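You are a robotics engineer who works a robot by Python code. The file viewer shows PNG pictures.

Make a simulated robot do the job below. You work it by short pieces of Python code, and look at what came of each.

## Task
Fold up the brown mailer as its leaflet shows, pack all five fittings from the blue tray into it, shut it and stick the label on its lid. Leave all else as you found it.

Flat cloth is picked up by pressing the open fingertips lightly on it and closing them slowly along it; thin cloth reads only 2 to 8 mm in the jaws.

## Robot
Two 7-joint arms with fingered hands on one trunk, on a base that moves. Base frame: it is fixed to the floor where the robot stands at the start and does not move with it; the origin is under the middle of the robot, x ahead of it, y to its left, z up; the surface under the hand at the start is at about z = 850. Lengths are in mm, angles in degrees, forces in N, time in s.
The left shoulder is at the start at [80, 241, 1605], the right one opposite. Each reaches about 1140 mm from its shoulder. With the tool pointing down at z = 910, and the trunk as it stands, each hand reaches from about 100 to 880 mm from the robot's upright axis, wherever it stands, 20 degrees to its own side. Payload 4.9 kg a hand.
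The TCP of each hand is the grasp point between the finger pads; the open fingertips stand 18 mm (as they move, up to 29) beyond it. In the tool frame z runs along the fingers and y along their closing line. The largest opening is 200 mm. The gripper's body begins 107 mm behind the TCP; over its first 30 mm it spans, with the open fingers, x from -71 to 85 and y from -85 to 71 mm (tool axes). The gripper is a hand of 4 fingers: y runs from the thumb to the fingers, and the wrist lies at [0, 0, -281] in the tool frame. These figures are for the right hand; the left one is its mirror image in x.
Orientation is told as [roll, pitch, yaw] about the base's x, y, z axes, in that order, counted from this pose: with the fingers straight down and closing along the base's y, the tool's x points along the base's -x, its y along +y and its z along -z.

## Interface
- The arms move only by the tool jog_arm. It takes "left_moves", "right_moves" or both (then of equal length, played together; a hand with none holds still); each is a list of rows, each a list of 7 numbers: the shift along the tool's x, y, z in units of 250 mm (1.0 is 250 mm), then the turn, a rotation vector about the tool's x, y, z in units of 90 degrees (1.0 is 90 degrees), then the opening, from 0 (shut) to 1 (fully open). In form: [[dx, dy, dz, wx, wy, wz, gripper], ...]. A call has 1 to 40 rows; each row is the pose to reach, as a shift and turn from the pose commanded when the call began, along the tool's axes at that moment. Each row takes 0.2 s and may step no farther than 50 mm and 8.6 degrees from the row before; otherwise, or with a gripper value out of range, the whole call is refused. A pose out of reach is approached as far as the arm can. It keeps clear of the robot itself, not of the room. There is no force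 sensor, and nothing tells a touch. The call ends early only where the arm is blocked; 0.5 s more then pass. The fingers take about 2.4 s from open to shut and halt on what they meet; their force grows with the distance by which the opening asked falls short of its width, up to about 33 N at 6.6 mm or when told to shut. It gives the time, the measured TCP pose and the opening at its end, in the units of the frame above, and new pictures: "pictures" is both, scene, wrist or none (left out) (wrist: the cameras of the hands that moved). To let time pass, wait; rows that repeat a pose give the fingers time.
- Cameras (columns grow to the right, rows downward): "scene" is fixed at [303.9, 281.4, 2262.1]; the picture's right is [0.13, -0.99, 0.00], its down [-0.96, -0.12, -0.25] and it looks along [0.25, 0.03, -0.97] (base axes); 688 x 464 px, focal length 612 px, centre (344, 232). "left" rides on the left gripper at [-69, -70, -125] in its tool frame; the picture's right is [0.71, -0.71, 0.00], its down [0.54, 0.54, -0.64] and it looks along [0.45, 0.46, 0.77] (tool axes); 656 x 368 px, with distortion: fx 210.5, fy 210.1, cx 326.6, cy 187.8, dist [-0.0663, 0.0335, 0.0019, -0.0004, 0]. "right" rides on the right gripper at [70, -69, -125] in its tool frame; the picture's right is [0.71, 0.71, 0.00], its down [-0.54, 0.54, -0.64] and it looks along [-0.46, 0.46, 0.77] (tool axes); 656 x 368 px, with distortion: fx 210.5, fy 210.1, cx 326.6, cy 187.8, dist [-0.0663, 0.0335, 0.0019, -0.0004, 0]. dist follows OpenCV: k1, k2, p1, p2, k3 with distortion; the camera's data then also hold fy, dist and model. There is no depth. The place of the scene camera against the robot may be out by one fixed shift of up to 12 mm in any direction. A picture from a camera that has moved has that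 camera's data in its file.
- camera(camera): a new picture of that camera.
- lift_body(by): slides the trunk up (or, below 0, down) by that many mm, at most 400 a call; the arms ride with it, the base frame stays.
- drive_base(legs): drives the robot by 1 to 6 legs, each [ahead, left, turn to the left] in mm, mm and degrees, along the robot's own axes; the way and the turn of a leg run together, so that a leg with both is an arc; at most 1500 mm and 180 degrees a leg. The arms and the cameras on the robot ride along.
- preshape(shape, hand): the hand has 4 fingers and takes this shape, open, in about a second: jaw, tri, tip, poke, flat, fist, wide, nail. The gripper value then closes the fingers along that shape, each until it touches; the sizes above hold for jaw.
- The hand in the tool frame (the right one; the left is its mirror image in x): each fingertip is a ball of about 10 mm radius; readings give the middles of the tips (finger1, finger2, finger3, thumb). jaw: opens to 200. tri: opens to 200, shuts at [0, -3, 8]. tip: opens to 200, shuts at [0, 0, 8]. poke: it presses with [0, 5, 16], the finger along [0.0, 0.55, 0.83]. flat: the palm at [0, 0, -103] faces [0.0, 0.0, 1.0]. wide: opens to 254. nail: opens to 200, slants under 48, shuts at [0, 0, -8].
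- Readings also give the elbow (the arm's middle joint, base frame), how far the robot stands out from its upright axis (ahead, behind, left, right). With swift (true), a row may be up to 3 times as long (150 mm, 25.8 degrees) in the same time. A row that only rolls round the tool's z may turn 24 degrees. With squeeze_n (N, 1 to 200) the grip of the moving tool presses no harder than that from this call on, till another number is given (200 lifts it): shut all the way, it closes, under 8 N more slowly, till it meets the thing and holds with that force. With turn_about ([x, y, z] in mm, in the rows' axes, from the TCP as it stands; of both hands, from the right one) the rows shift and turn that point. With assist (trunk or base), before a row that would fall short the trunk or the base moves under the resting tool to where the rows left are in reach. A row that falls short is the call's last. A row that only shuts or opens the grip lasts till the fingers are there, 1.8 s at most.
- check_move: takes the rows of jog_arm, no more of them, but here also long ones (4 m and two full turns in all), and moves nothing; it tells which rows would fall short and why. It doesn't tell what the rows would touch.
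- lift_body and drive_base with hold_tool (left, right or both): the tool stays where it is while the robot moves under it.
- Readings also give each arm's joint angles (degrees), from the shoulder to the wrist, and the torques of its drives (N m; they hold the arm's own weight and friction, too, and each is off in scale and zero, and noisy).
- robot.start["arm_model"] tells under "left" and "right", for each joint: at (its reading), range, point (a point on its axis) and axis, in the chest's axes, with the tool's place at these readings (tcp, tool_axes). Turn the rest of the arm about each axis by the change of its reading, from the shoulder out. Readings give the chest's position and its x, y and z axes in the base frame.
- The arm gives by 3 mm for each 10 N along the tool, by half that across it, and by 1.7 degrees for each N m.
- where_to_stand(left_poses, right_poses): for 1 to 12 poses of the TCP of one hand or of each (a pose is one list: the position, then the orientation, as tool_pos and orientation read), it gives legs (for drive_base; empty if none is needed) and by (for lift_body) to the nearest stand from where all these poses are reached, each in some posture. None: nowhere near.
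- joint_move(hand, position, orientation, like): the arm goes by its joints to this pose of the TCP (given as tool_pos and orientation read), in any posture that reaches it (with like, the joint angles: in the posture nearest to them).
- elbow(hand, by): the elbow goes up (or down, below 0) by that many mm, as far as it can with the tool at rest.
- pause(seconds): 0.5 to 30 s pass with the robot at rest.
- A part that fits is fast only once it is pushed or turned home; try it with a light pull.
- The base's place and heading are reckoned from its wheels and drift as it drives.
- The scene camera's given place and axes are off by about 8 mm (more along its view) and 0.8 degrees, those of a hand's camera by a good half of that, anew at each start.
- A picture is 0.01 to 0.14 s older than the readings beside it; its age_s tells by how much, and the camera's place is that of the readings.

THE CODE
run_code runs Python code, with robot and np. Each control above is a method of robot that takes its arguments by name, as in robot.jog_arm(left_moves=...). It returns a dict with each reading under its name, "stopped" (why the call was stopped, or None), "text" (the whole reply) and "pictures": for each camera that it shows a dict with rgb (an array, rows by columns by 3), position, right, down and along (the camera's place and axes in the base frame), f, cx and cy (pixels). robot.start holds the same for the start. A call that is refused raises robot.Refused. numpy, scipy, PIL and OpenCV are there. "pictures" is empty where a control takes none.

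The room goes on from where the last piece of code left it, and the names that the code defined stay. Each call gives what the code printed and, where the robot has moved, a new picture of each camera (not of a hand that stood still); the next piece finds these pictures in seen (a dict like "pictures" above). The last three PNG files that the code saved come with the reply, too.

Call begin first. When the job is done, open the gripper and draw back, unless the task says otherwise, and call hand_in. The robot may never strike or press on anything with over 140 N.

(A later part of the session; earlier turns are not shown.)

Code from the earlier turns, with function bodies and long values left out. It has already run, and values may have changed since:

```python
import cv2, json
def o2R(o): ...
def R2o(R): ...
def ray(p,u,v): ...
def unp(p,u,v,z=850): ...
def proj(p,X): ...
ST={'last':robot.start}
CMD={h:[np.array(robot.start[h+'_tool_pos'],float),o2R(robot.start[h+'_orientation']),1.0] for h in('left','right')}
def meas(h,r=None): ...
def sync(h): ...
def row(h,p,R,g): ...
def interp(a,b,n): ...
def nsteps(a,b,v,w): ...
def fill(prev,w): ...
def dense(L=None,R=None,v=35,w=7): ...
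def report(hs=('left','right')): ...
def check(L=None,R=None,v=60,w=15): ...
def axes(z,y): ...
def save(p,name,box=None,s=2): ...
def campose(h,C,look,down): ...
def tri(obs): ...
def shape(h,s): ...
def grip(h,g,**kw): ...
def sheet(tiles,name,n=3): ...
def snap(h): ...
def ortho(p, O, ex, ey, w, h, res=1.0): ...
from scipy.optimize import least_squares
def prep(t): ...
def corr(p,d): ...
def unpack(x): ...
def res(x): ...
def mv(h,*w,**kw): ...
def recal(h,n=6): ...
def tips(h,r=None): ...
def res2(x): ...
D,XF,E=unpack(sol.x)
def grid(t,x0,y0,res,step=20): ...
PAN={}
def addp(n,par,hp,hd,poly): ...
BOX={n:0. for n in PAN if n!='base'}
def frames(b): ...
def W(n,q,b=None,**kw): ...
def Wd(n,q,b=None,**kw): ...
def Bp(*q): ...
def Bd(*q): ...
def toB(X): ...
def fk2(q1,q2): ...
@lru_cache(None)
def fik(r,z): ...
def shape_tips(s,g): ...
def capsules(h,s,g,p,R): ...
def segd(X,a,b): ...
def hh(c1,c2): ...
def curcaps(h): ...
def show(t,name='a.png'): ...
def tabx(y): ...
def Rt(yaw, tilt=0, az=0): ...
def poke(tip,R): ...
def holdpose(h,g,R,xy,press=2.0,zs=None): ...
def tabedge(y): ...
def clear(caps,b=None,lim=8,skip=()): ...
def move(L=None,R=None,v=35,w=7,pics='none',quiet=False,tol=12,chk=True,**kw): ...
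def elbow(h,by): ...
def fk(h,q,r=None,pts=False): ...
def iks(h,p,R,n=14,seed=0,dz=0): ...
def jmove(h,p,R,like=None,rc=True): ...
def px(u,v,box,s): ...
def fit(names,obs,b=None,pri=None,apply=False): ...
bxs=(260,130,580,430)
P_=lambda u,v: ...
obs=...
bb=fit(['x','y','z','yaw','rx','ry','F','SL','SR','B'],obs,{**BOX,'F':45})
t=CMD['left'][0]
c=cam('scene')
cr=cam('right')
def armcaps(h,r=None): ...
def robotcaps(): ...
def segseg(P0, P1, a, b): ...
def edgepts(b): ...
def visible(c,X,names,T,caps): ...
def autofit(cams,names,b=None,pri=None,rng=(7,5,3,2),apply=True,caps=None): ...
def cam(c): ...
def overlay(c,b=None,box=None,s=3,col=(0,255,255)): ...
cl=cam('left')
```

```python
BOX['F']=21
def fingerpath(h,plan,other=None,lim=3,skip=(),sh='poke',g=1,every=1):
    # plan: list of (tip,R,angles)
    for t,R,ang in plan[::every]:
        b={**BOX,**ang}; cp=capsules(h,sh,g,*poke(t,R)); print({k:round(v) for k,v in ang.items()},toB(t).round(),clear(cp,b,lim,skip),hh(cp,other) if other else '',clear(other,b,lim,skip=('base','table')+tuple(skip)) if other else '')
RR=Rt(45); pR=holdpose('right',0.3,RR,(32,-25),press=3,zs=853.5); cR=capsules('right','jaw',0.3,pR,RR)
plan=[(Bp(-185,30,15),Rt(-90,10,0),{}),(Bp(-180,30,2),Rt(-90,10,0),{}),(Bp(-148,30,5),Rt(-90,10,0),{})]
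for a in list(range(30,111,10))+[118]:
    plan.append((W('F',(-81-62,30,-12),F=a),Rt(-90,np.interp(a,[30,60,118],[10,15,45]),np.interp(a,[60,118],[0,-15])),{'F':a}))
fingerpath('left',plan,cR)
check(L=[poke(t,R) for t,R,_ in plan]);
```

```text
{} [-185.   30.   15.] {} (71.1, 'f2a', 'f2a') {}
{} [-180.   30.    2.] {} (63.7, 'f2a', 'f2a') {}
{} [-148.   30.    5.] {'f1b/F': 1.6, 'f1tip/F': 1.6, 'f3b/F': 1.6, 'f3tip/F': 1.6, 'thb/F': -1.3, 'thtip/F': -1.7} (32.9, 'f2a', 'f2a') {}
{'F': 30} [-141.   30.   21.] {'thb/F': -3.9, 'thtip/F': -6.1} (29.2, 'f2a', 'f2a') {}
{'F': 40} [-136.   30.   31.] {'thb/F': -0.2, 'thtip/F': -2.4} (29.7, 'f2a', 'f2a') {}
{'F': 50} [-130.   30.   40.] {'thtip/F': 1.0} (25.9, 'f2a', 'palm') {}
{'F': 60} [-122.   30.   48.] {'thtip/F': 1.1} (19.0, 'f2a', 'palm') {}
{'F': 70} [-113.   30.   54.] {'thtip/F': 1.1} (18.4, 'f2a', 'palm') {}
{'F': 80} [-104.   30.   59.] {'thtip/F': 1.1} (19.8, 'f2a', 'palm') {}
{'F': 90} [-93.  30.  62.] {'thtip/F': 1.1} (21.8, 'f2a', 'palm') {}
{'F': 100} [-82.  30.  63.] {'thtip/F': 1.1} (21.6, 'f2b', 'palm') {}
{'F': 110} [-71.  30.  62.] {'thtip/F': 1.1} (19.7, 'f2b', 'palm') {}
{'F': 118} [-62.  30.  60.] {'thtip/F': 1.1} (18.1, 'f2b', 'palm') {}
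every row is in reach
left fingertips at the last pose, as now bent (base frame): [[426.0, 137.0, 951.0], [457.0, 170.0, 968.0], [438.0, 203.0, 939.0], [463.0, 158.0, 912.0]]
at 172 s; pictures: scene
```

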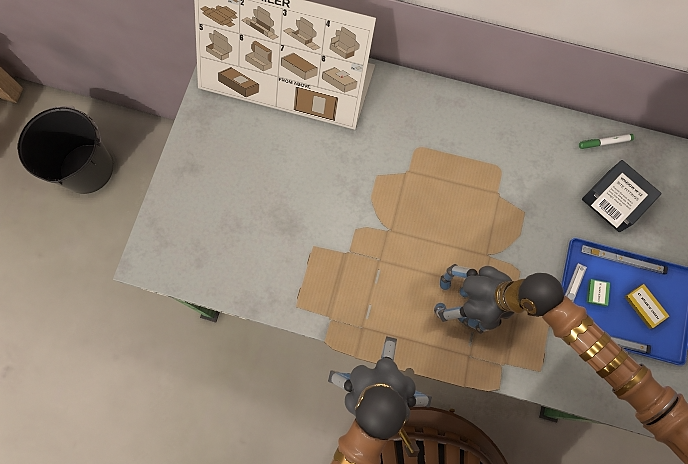

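```python
pR=holdpose('right',0.3,RR,(28,-35),press=4,zs=853.5); cR=capsules('right','jaw',0.3,pR,RR)
plan=[(t+Bd(0,12,0),R,a) for t,R,a in plan]
mv('right',(CMD['right'][0]+[0,0,35],),(pR+[0,0,25],RR,0.3),v=15)
mv('right',(pR,),v=5); print(ST['last']['right_joint torques'],tips('right').round(1))
mv('left',*[poke(t,R) for t,R,_ in plan[:2]],v=20)
mv('left',*[poke(t,R) for t,R,_ in plan[2:10]],v=8,w=4); print(ST['last']['left_joint torques'])
def look(names=None,b=None,hands=('left','right'),box=(260,130,580,430),s=4,**kw):
    global CS
    CS=[cam('scene')]+[cam(h) for h in hands]
    b={**BOX,**(b or {})}
    if names: b=autofit(CS,names,b,**kw)
    show(overlay(CS[0],b,box=box,s=s),'a.png')
    if hands: show(np.vstack([overlay(c,b,s=2) for c in CS[1:]]),'b.png')
    return b
look(['x','y','yaw','F','rx','ry','z'],{'F':88},apply=False);
```

```text
right pos [544.2  83.8 893.8] o [-0.3  0.1 38.2] err [-0.6  1.4  1.3] [-0.3 -0.1  0.1] w 58.6 q [17, 37, -87, 81, 36, -85, -63] t 173.7
right pos [544.   82.6 872.1] o [-0.2 -0.1 38.3] err [-0.8  0.2  4.6] [-0.1 -0.2  0.2] w 59.7 q [16, 36, -87, 78, 36, -82, -64] t 174.9
[1.11, 13.98, 4.71, 6.3, 0.01, 0.41, -0.05] [[512.7  58.1 864.2]
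 [519.8 113.3 864.4]
 [573.9 107.7 864.4]
 [569.1  50.9 864. ]]
left pos [345.3 183.2 860.5] o [ 10.    0.  -97.1] err [-0.9 -1.  -1.1] [ 0.  -0.  -0.2] w 0.1 q [-32, -31, 10, 118, 2, -78, 17] t 176.8
left pos [430.  174.2 920.6] o [ 30.2  -3.7 -97.8] err [ 0.  -0.3  0. ] [0.2 0.1 0.2] w 0.1 q [-32, -33, 11, 122, 2, -59, 16] t 181.2
[2.62, -1.71, 2.13, 17.25, -0.27, 2.68, 0.28]
{'x': '522.5±0.3', 'y': '122.9±0.5', 'yaw': '-8.4±0.1', 'F': '84.3±0.4', 'rx': '-0.4±0.2', 'ry': '-0.2±0.1', 'z': '852.7±0.3'} n [406, 163, 57] med 0.45
at 181 s; pictures: scene, right, left, a.png, b.png
```

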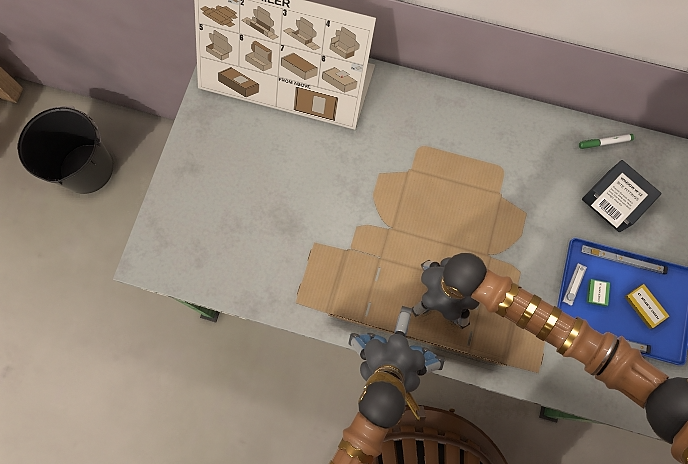

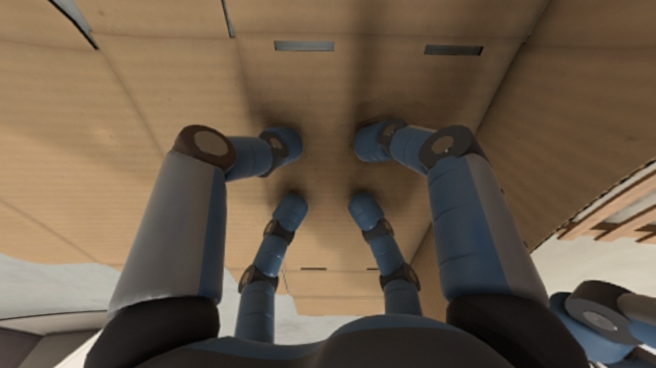

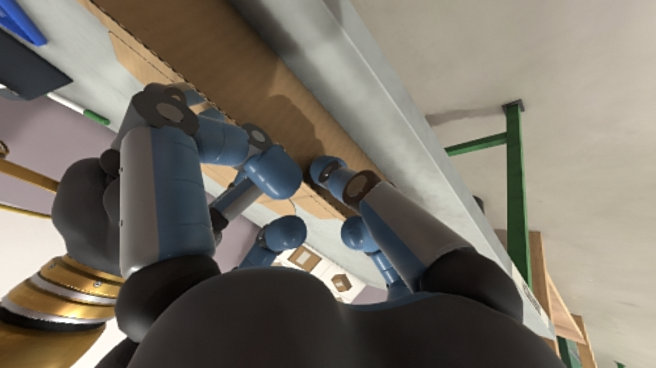

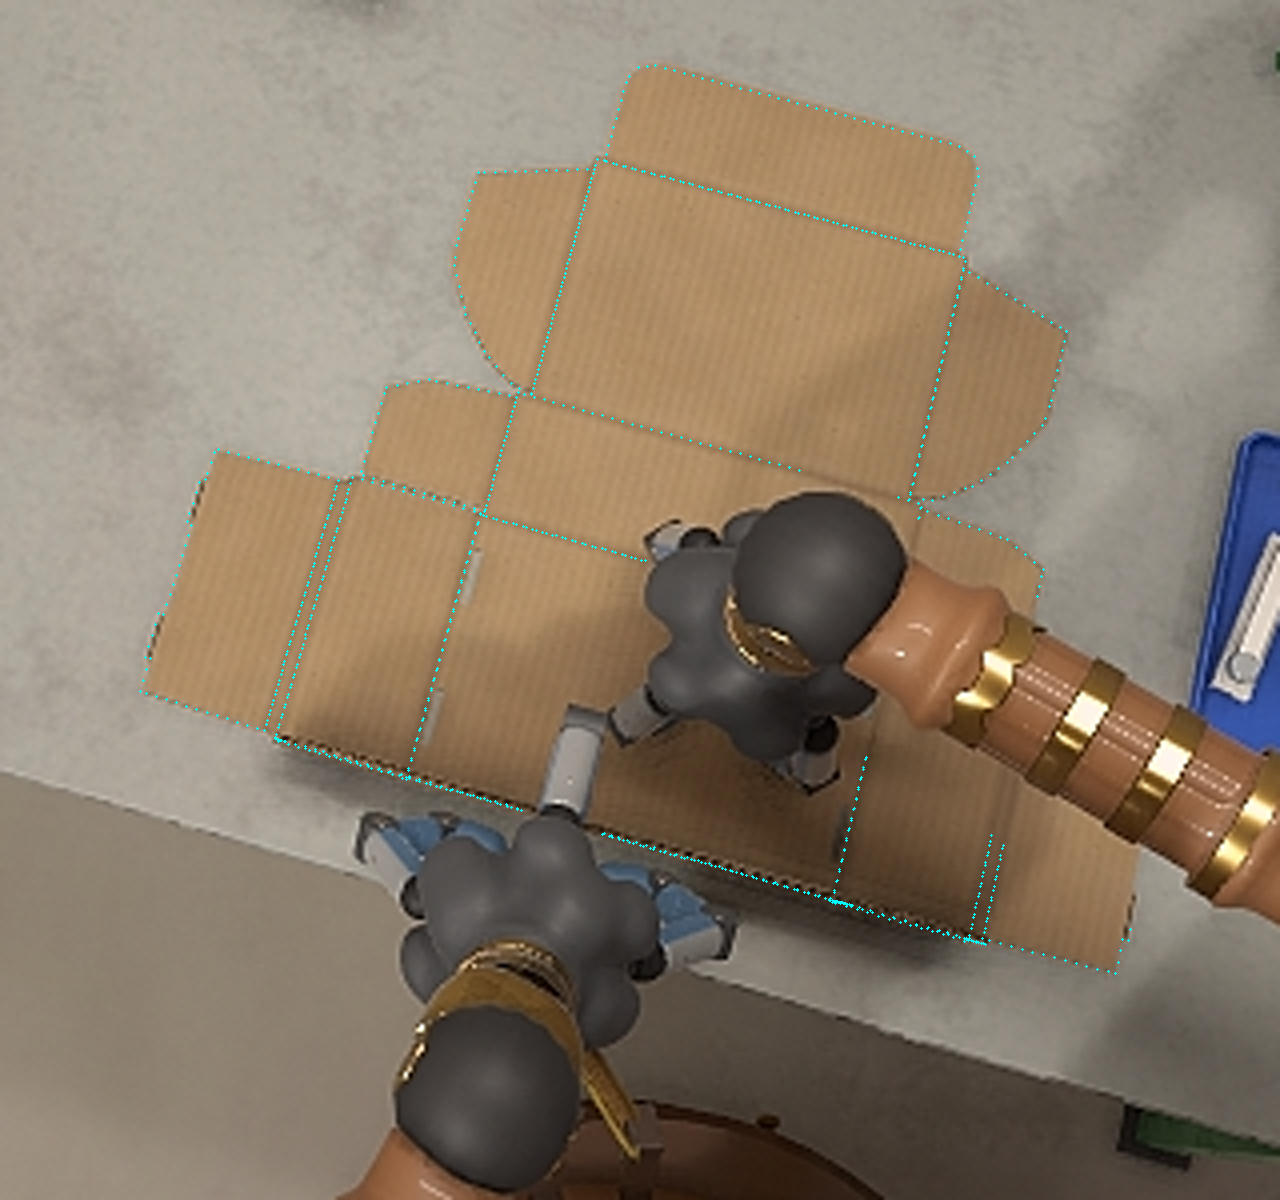

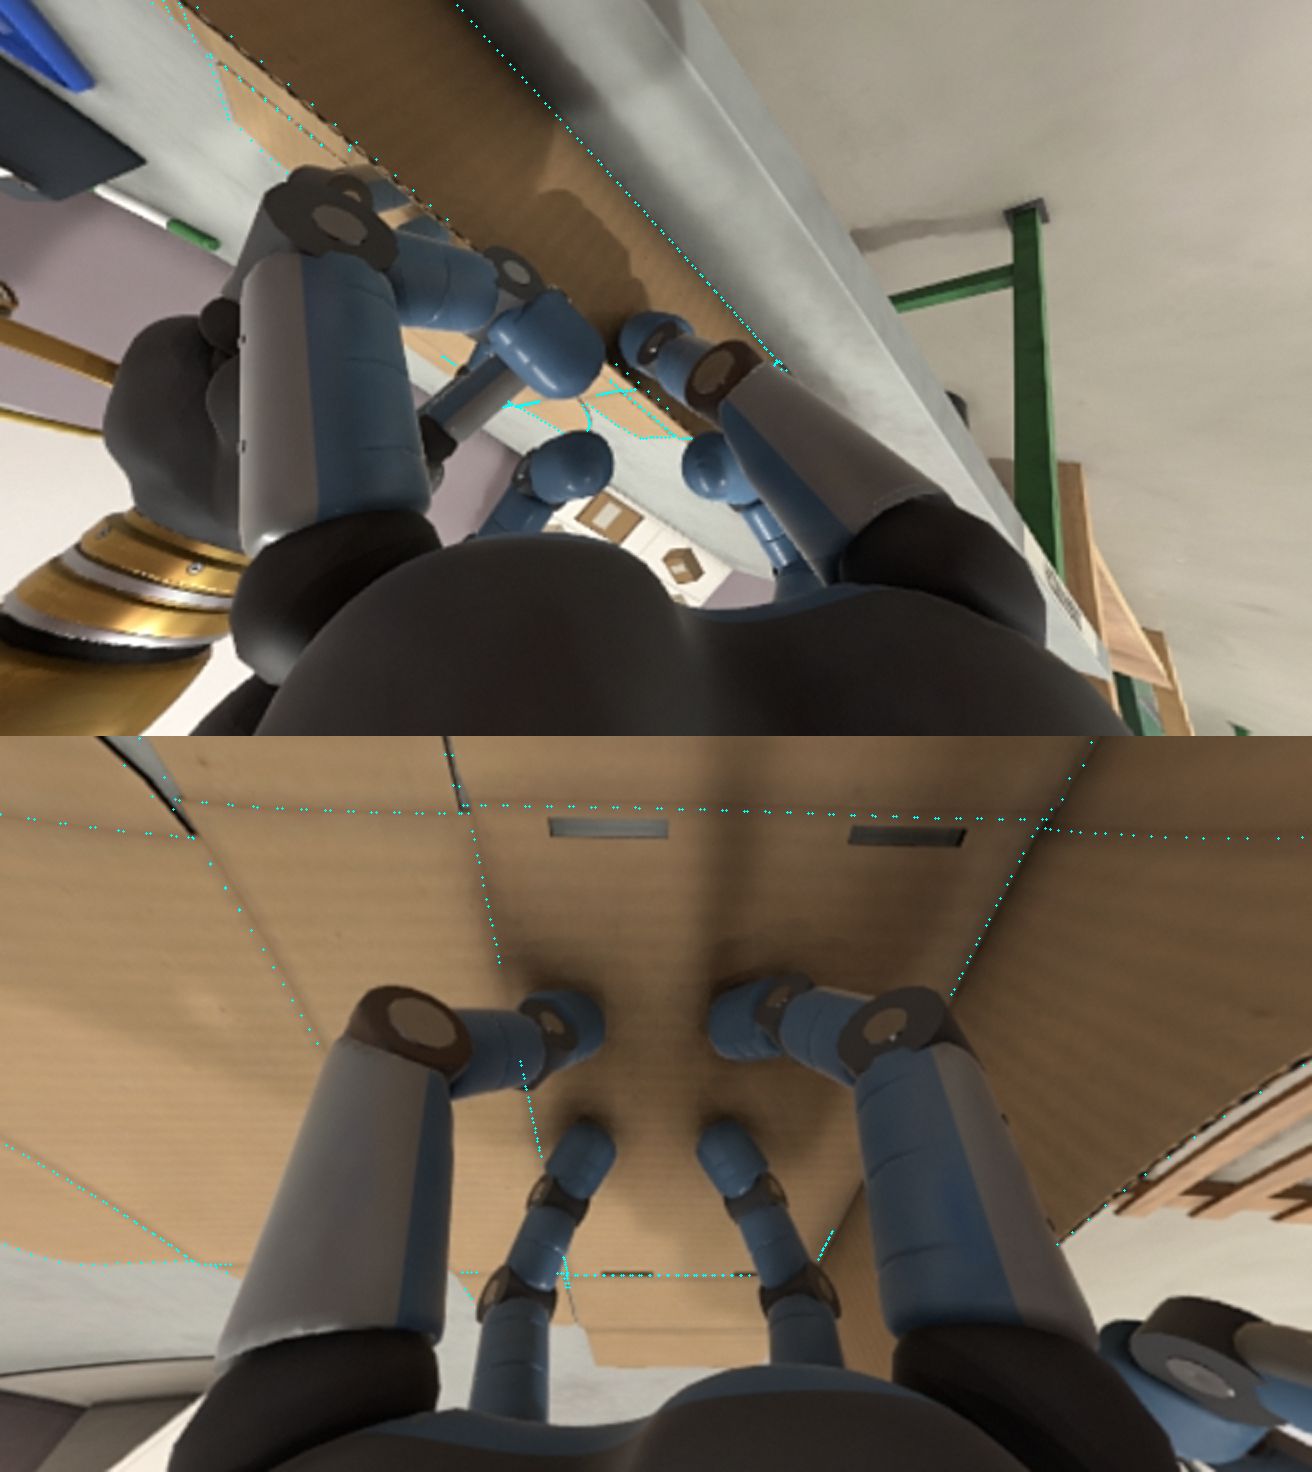

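```python
mv('left',*[poke(t,R) for t,R,_ in plan[10:]],v=6,w=4); print(ST['last']['left_joint torques'])
look(['x','y','yaw','F'],{'F':112},apply=False)
mv('left',*[poke(t,R) for t,R,_ in plan[7:12][::-1]],v=10,w=5)
mv('left',(CMD['left'][0]+Bd(-30,30,50),))
look(['x','y','yaw','F'],{'F':88});
```

```text
left pos [458.1 172.3 918.4] o [  43.9  -10.6 -101.1] err [-0.8  0.3  0.7] [-0.   0.1  0.1] w 0.1 q [-33, -36, 15, 116, 11, -36, 12] t 182.9
[1.93, -3.76, 3.33, 16.11, 0.21, 2.82, 0.17]
{'x': '524.4±0.3', 'y': '122.4±0.5', 'yaw': '-8.8±0.1', 'F': '111.6±0.4'} n [383, 76, 64] med 0.63
left pos [410.9 176.6 914.3] o [ 20.3  -0.9 -96.9] err [0.  0.2 0.9] [-0.  -0.1  0.2] w 0.1 q [-32, -30, 12, 122, 1, -73, 16] t 185.2
left pos [385.  210.8 963.9] o [ 20.3  -0.9 -96.9] err [0.3 1.  0.5] [-0.  -0.1  0.2] w 0.1 q [-31, -35, 14, 131, 4, -77, 14] t 186.2
{'x': '524.2±0.3', 'y': '122.6±0.5', 'yaw': '-8.8±0.1', 'F': '83.2±0.5'} n [409, 157, 50] med 0.7
at 186 s; pictures: scene, left, a.png, b.png
```

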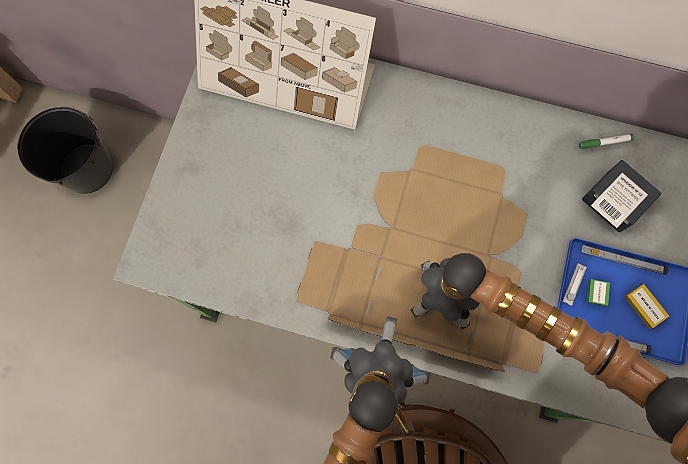

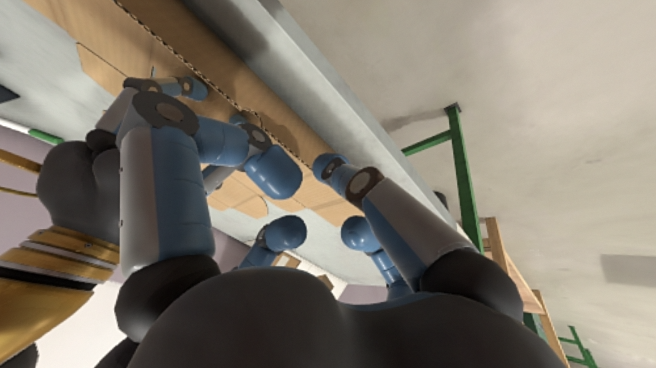

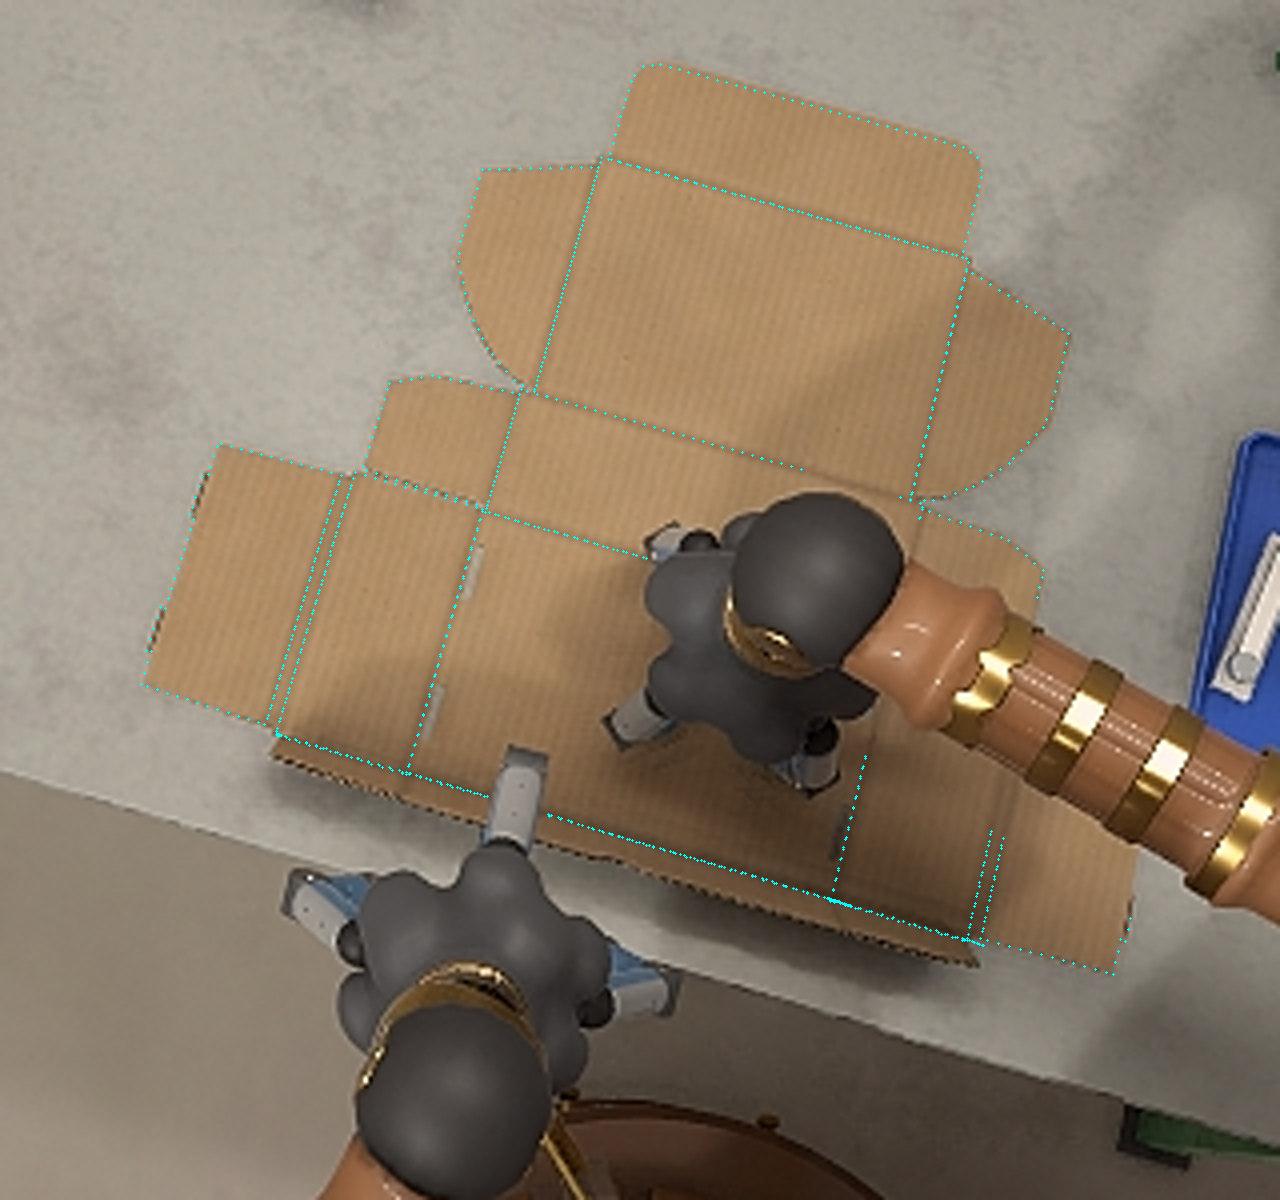

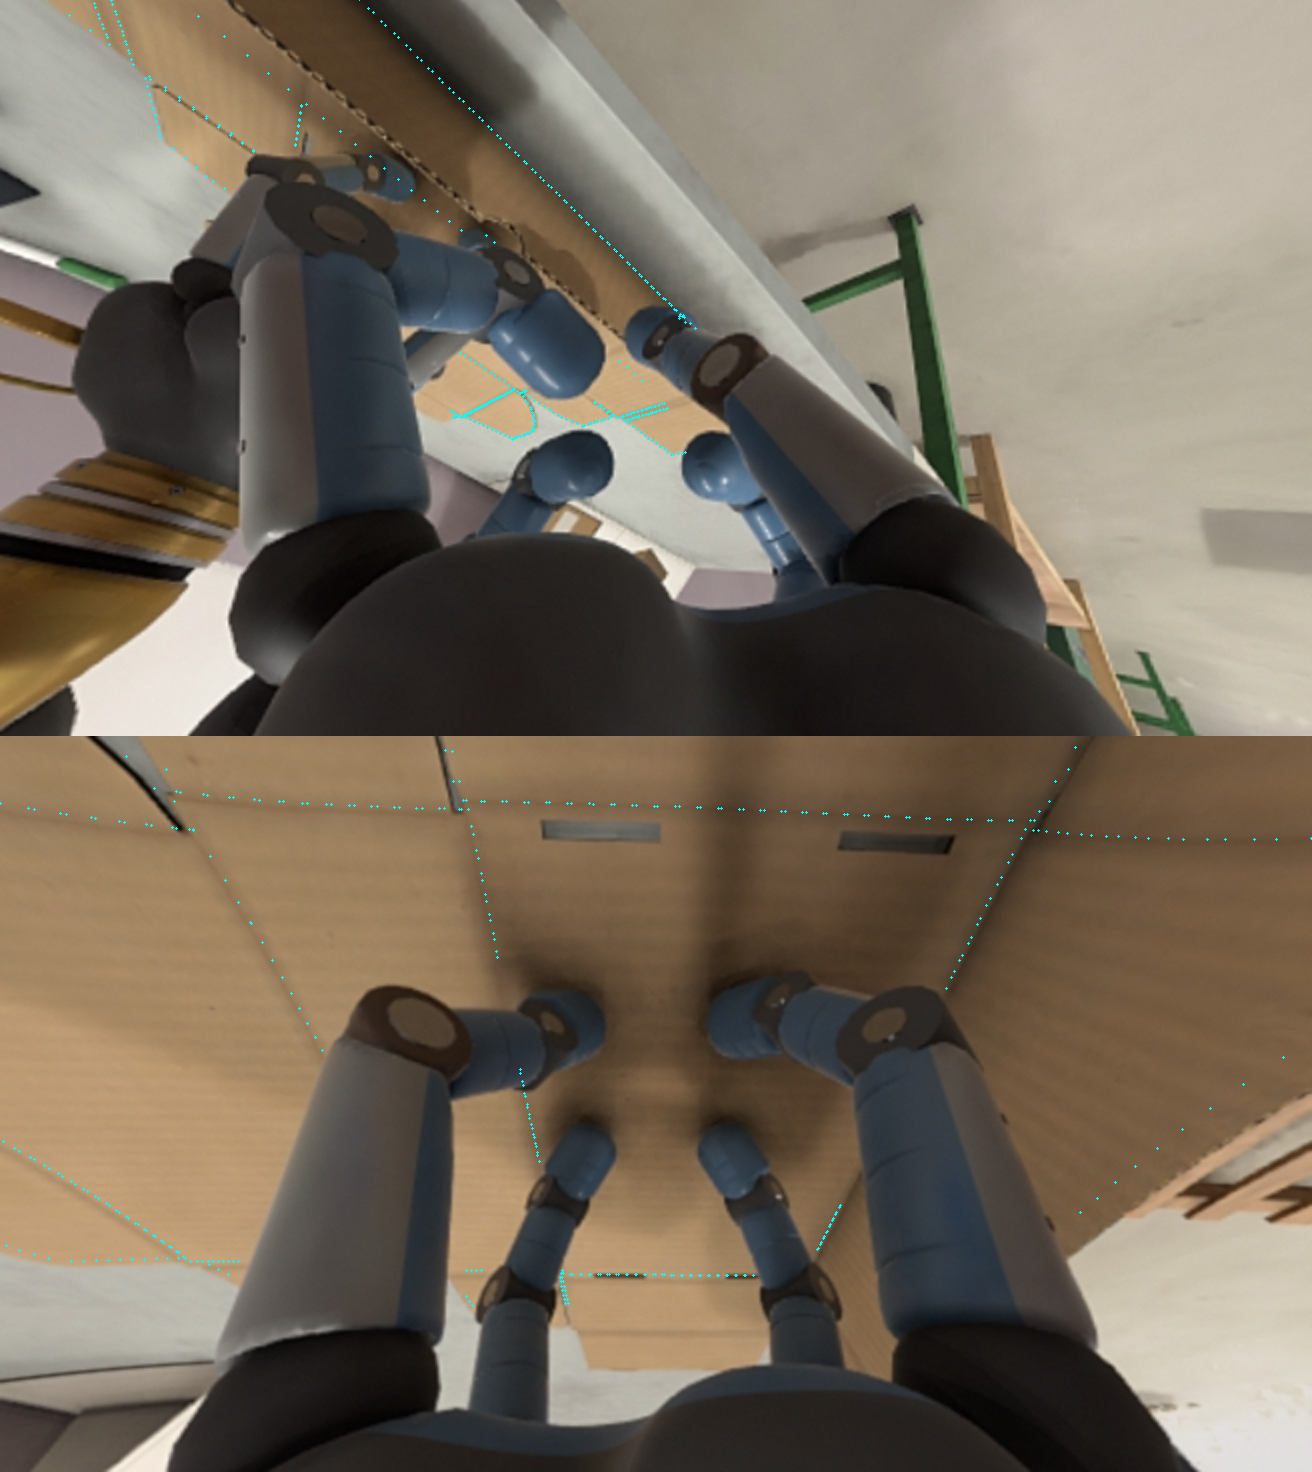

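```python
def desc(n): return [n]+[d for k,P in PAN.items() if P['par']==n for d in desc(k)]
def scan(cams,n,vals,b=None,only=None,apply=True):
    b=dict(b or BOX); sc=[]; ds=only or desc(n); ims=[np.log(c['rgb'].astype(np.float32)+15) for c in cams]
    EP=[e for e in edgepts({**b,n:0}) if e[0] in ds]; nm=np.array([e[0] for e in EP]); Q=np.array([e[1] for e in EP]); Dq=np.array([e[2] for e in EP])
    for a in vals:
        T=frames({**b,n:a}); X=np.array([T[k][0]@q+T[k][1] for k,q in zip(nm,Q)]); X2=X+np.array([T[k][0]@q for k,q in zip(nm,Dq)]); tot=[]
        for c,im in zip(cams,ims):
            U=proj(c,X); t=proj(c,X2)-U; t/=np.linalg.norm(t,axis=1)[:,None]+1e-9; N=np.c_[-t[:,1],t[:,0]]; H,W_=im.shape[:2]
            ok=visible(c,X,nm,T,c['caps'])&(U[:,0]>4)&(U[:,0]<W_-4)&(U[:,1]>4)&(U[:,1]<H-4)
            if not ok.any(): continue
            S=(U[ok,None]+np.array([-2,-1,0,1,2])[None,:,None]*N[ok,None]).astype(np.float32); G=cv2.remap(im,S[...,0],S[...,1],cv2.INTER_LINEAR)
            g=G[:,2:]-G[:,:-2]; tot+=list(np.minimum((np.abs(g.mean(2))+2*np.abs(g[...,0]-g[...,2])).max(1),0.5))
        sc.append(np.sum(tot)/(len(tot)+15))
    k=int(np.argmax(sc)); print(n,vals[k],'score',round(sc[k],2),'median',round(float(np.median(sc)),2))
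    if apply: BOX[n]=float(vals[k])
    return vals[k]
scan(CS,'F',np.arange(50,100,2)); autofit(CS,['x','y','yaw','F'])
RR=Rt(45); pR=holdpose('right',0.3,RR,(72,-30),press=4,zs=854); cR=capsules('right','jaw',0.3,pR,RR)
plan=[]
for a in [60]+list(range(70,131,10))+[139]:
    plan.append((W('F',(-81-63,25,-12),F=a),Rt(-90,np.interp(a,[60,139],[15,45]),np.interp(a,[60,118],[0,-20])),{'F':max(a,BOX['F'])}))
fingerpath('left',plan,cR)
mv('right',(CMD['right'][0]+[0,0,25],),(pR+[0,0,25],RR,0.3),v=15)
mv('right',(pR,),v=5)
mv('left',poke(plan[0][0]+Bd(-10,0,20),plan[0][1]),v=20)
mv('left',*[poke(t,R) for t,R,_ in plan],v=7,w=4); print(ST['last']['left_joint torques'])
CS=[cam(k) for k in('scene','left','right')]; scan(CS,'F',np.arange(115,145,2)); look(['x','y','yaw','F']);
```

```text
F 74 score 0.38 median 0.21
{'x': '524.1±0.3', 'y': '122.4±0.4', 'yaw': '-8.8±0.1', 'F': '71.6±0.5'} n [409, 172, 52] med 0.69
{'F': 72} [-123.   25.   49.] {} (58.2, 'f2a', 'palm') {'f3tip/B': -2.4, 'thtip/B': -2.4}
{'F': 72} [-114.   25.   55.] {'thtip/F': 2.8} (55.1, 'f2a', 'palm') {'f3tip/B': -2.4, 'thtip/B': -2.4}
{'F': 80} [-104.   25.   60.] {'thtip/F': 1.0} (52.4, 'f2a', 'palm') {'f3tip/B': -2.4, 'thtip/B': -2.4}
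{'F': 90} [-93.  25.  63.] {'thtip/F': 1.0} (49.7, 'f2a', 'palm') {'f3tip/B': -2.4, 'thtip/B': -2.4}
{'F': 100} [-82.  25.  64.] {'thtip/F': 1.0} (46.8, 'f2a', 'palm') {'f3tip/B': -2.4, 'thtip/B': -2.4}
{'F': 110} [-71.  25.  63.] {'thtip/F': 1.0} (43.6, 'f2a', 'palm') {'f3tip/B': -2.4, 'thtip/B': -2.4}
{'F': 120} [-60.  25.  61.] {'thtip/F': 1.0} (40.1, 'f2b', 'palm') {'f3tip/B': -2.4, 'thtip/B': -2.4}
{'F': 130} [-50.  25.  56.] {'thtip/F': 1.0} (36.4, 'f2b', 'palm') {'f3tip/B': -2.4, 'thtip/B': -2.4}
{'F': 139} [-41.  25.  50.] {'thtip/F': 1.0} (33.8, 'f2b', 'palm') {'f3tip/B': -2.4, 'thtip/B': -2.4}
right pos [590.1  83.7 892.2] o [ 0.   0.1 36.5] err [-0.6  2.  -0.8] [-0.1  0.1  0.3] w 61.3 q [12, 39, -82, 74, 39, -82, -65] t 187.8
right pos [589.3  82.7 872.4] o [ 0.   0.2 36.3] err [-1.4  1.   4.4] [-0.1  0.2  0.1] w 61.4 q [11, 39, -82, 70, 39, -80, -66] t 189.1
left pos [394.8 168.1 928.8] o [ 14.7   0.  -98.8] err [0.3 0.5 0.8] [ 0.   0.3 -0. ] w 0.1 q [-33, -28, 11, 124, 1, -83, 15] t 190.2
left pos [481.8 157.4 909.1] o [  43.2  -14.2 -104.1] err [-0.2  1.2  1.4] [-0.2  0.1  0.2] w 0.1 q [-35, -32, 18, 113, 22, -38, 2] t 194.7
[2.94, -2.47, 3.55, 15.46, 0.29, 2.36, 0.23]
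F 139 score 0.29 median 0.22
{'x': '529.7±0.3', 'y': '123.4±0.4', 'yaw': '-10.3±0.1', 'F': '131.2±0.4'} n [362, 129, 65] med 0.53
at 195 s; pictures: scene, right, left, a.png, b.png
```

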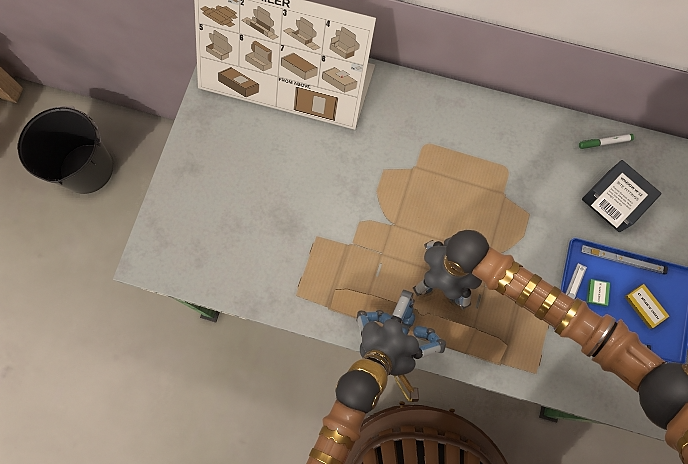

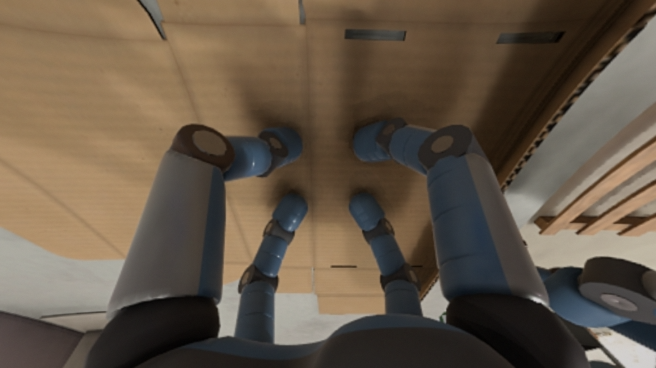

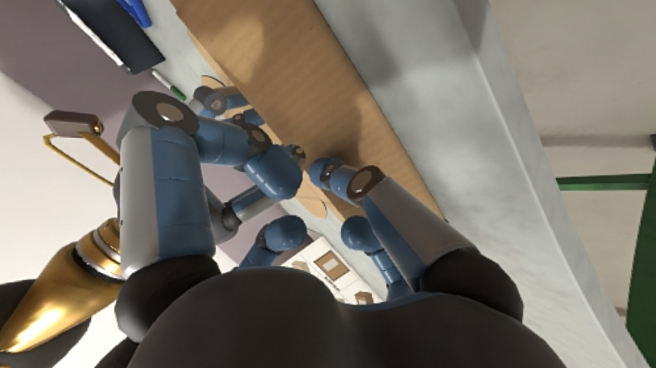

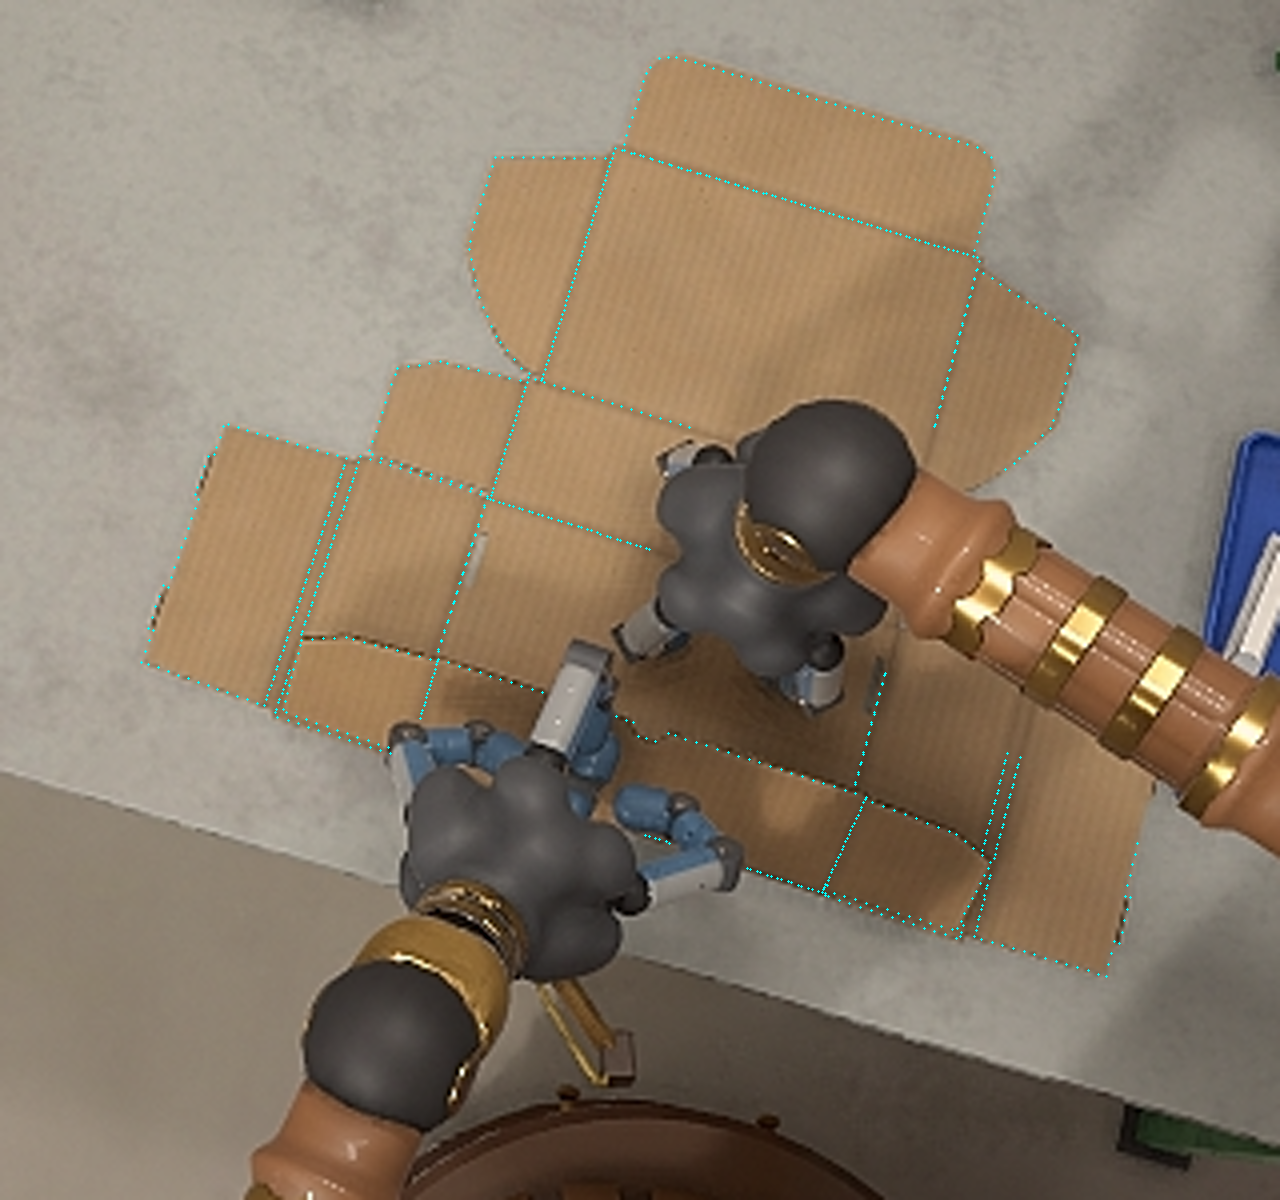

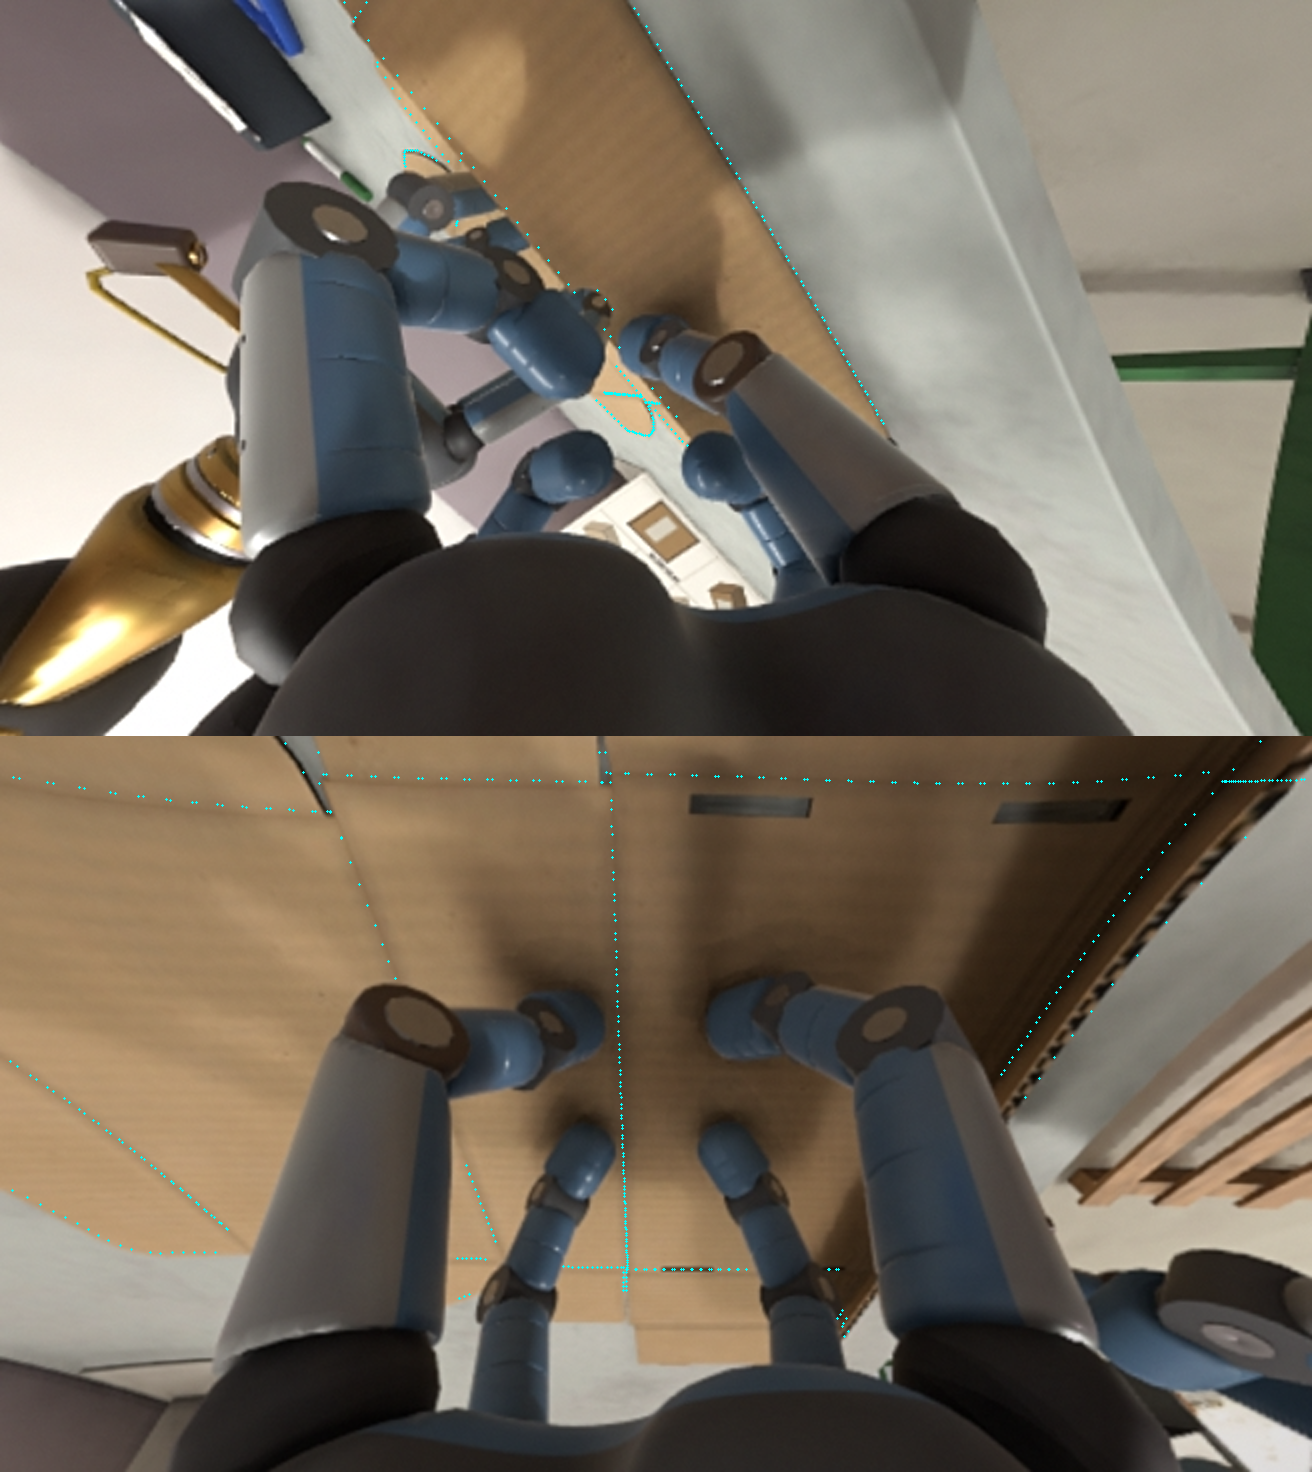

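```python
robot.pause(seconds=6)
mv('left',*[poke(t,R) for t,R,_ in plan[1:-1][::-1]],v=10,w=5)
mv('left',(CMD['left'][0]+Bd(-20,40,60),))
CS=[cam(k) for k in('scene','left','right')]; scan(CS,'F',np.arange(70,110,2)); look(['x','y','yaw','F']);
robot.pause(seconds=20); look(['F']);
```

```text
left pos [412.5 165.2 914.6] o [ 18.8  -1.2 -98.8] err [-0.3  0.2  0.2] [-0.1 -0.   0.2] w 0.1 q [-32, -28, 11, 122, 2, -76, 14] t 203.8
left pos [399.7 209.3 976.2] o [ 18.9  -1.2 -98.9] err [-0.6  1.4  1.8] [-0.1 -0.1  0.1] w 0.1 q [-32, -31, 17, 132, 7, -82, 10] t 204.9
F 106 score 0.38 median 0.24
{'x': '529.3±0.3', 'y': '123.7±0.4', 'yaw': '-10.2±0.1', 'F': '106.1±0.4'} n [391, 217, 66] med 0.43
{'F': '106.1±0.3'} n [391, 215, 71] med 0.49
at 225 s; pictures: scene, left, a.png, b.png
```

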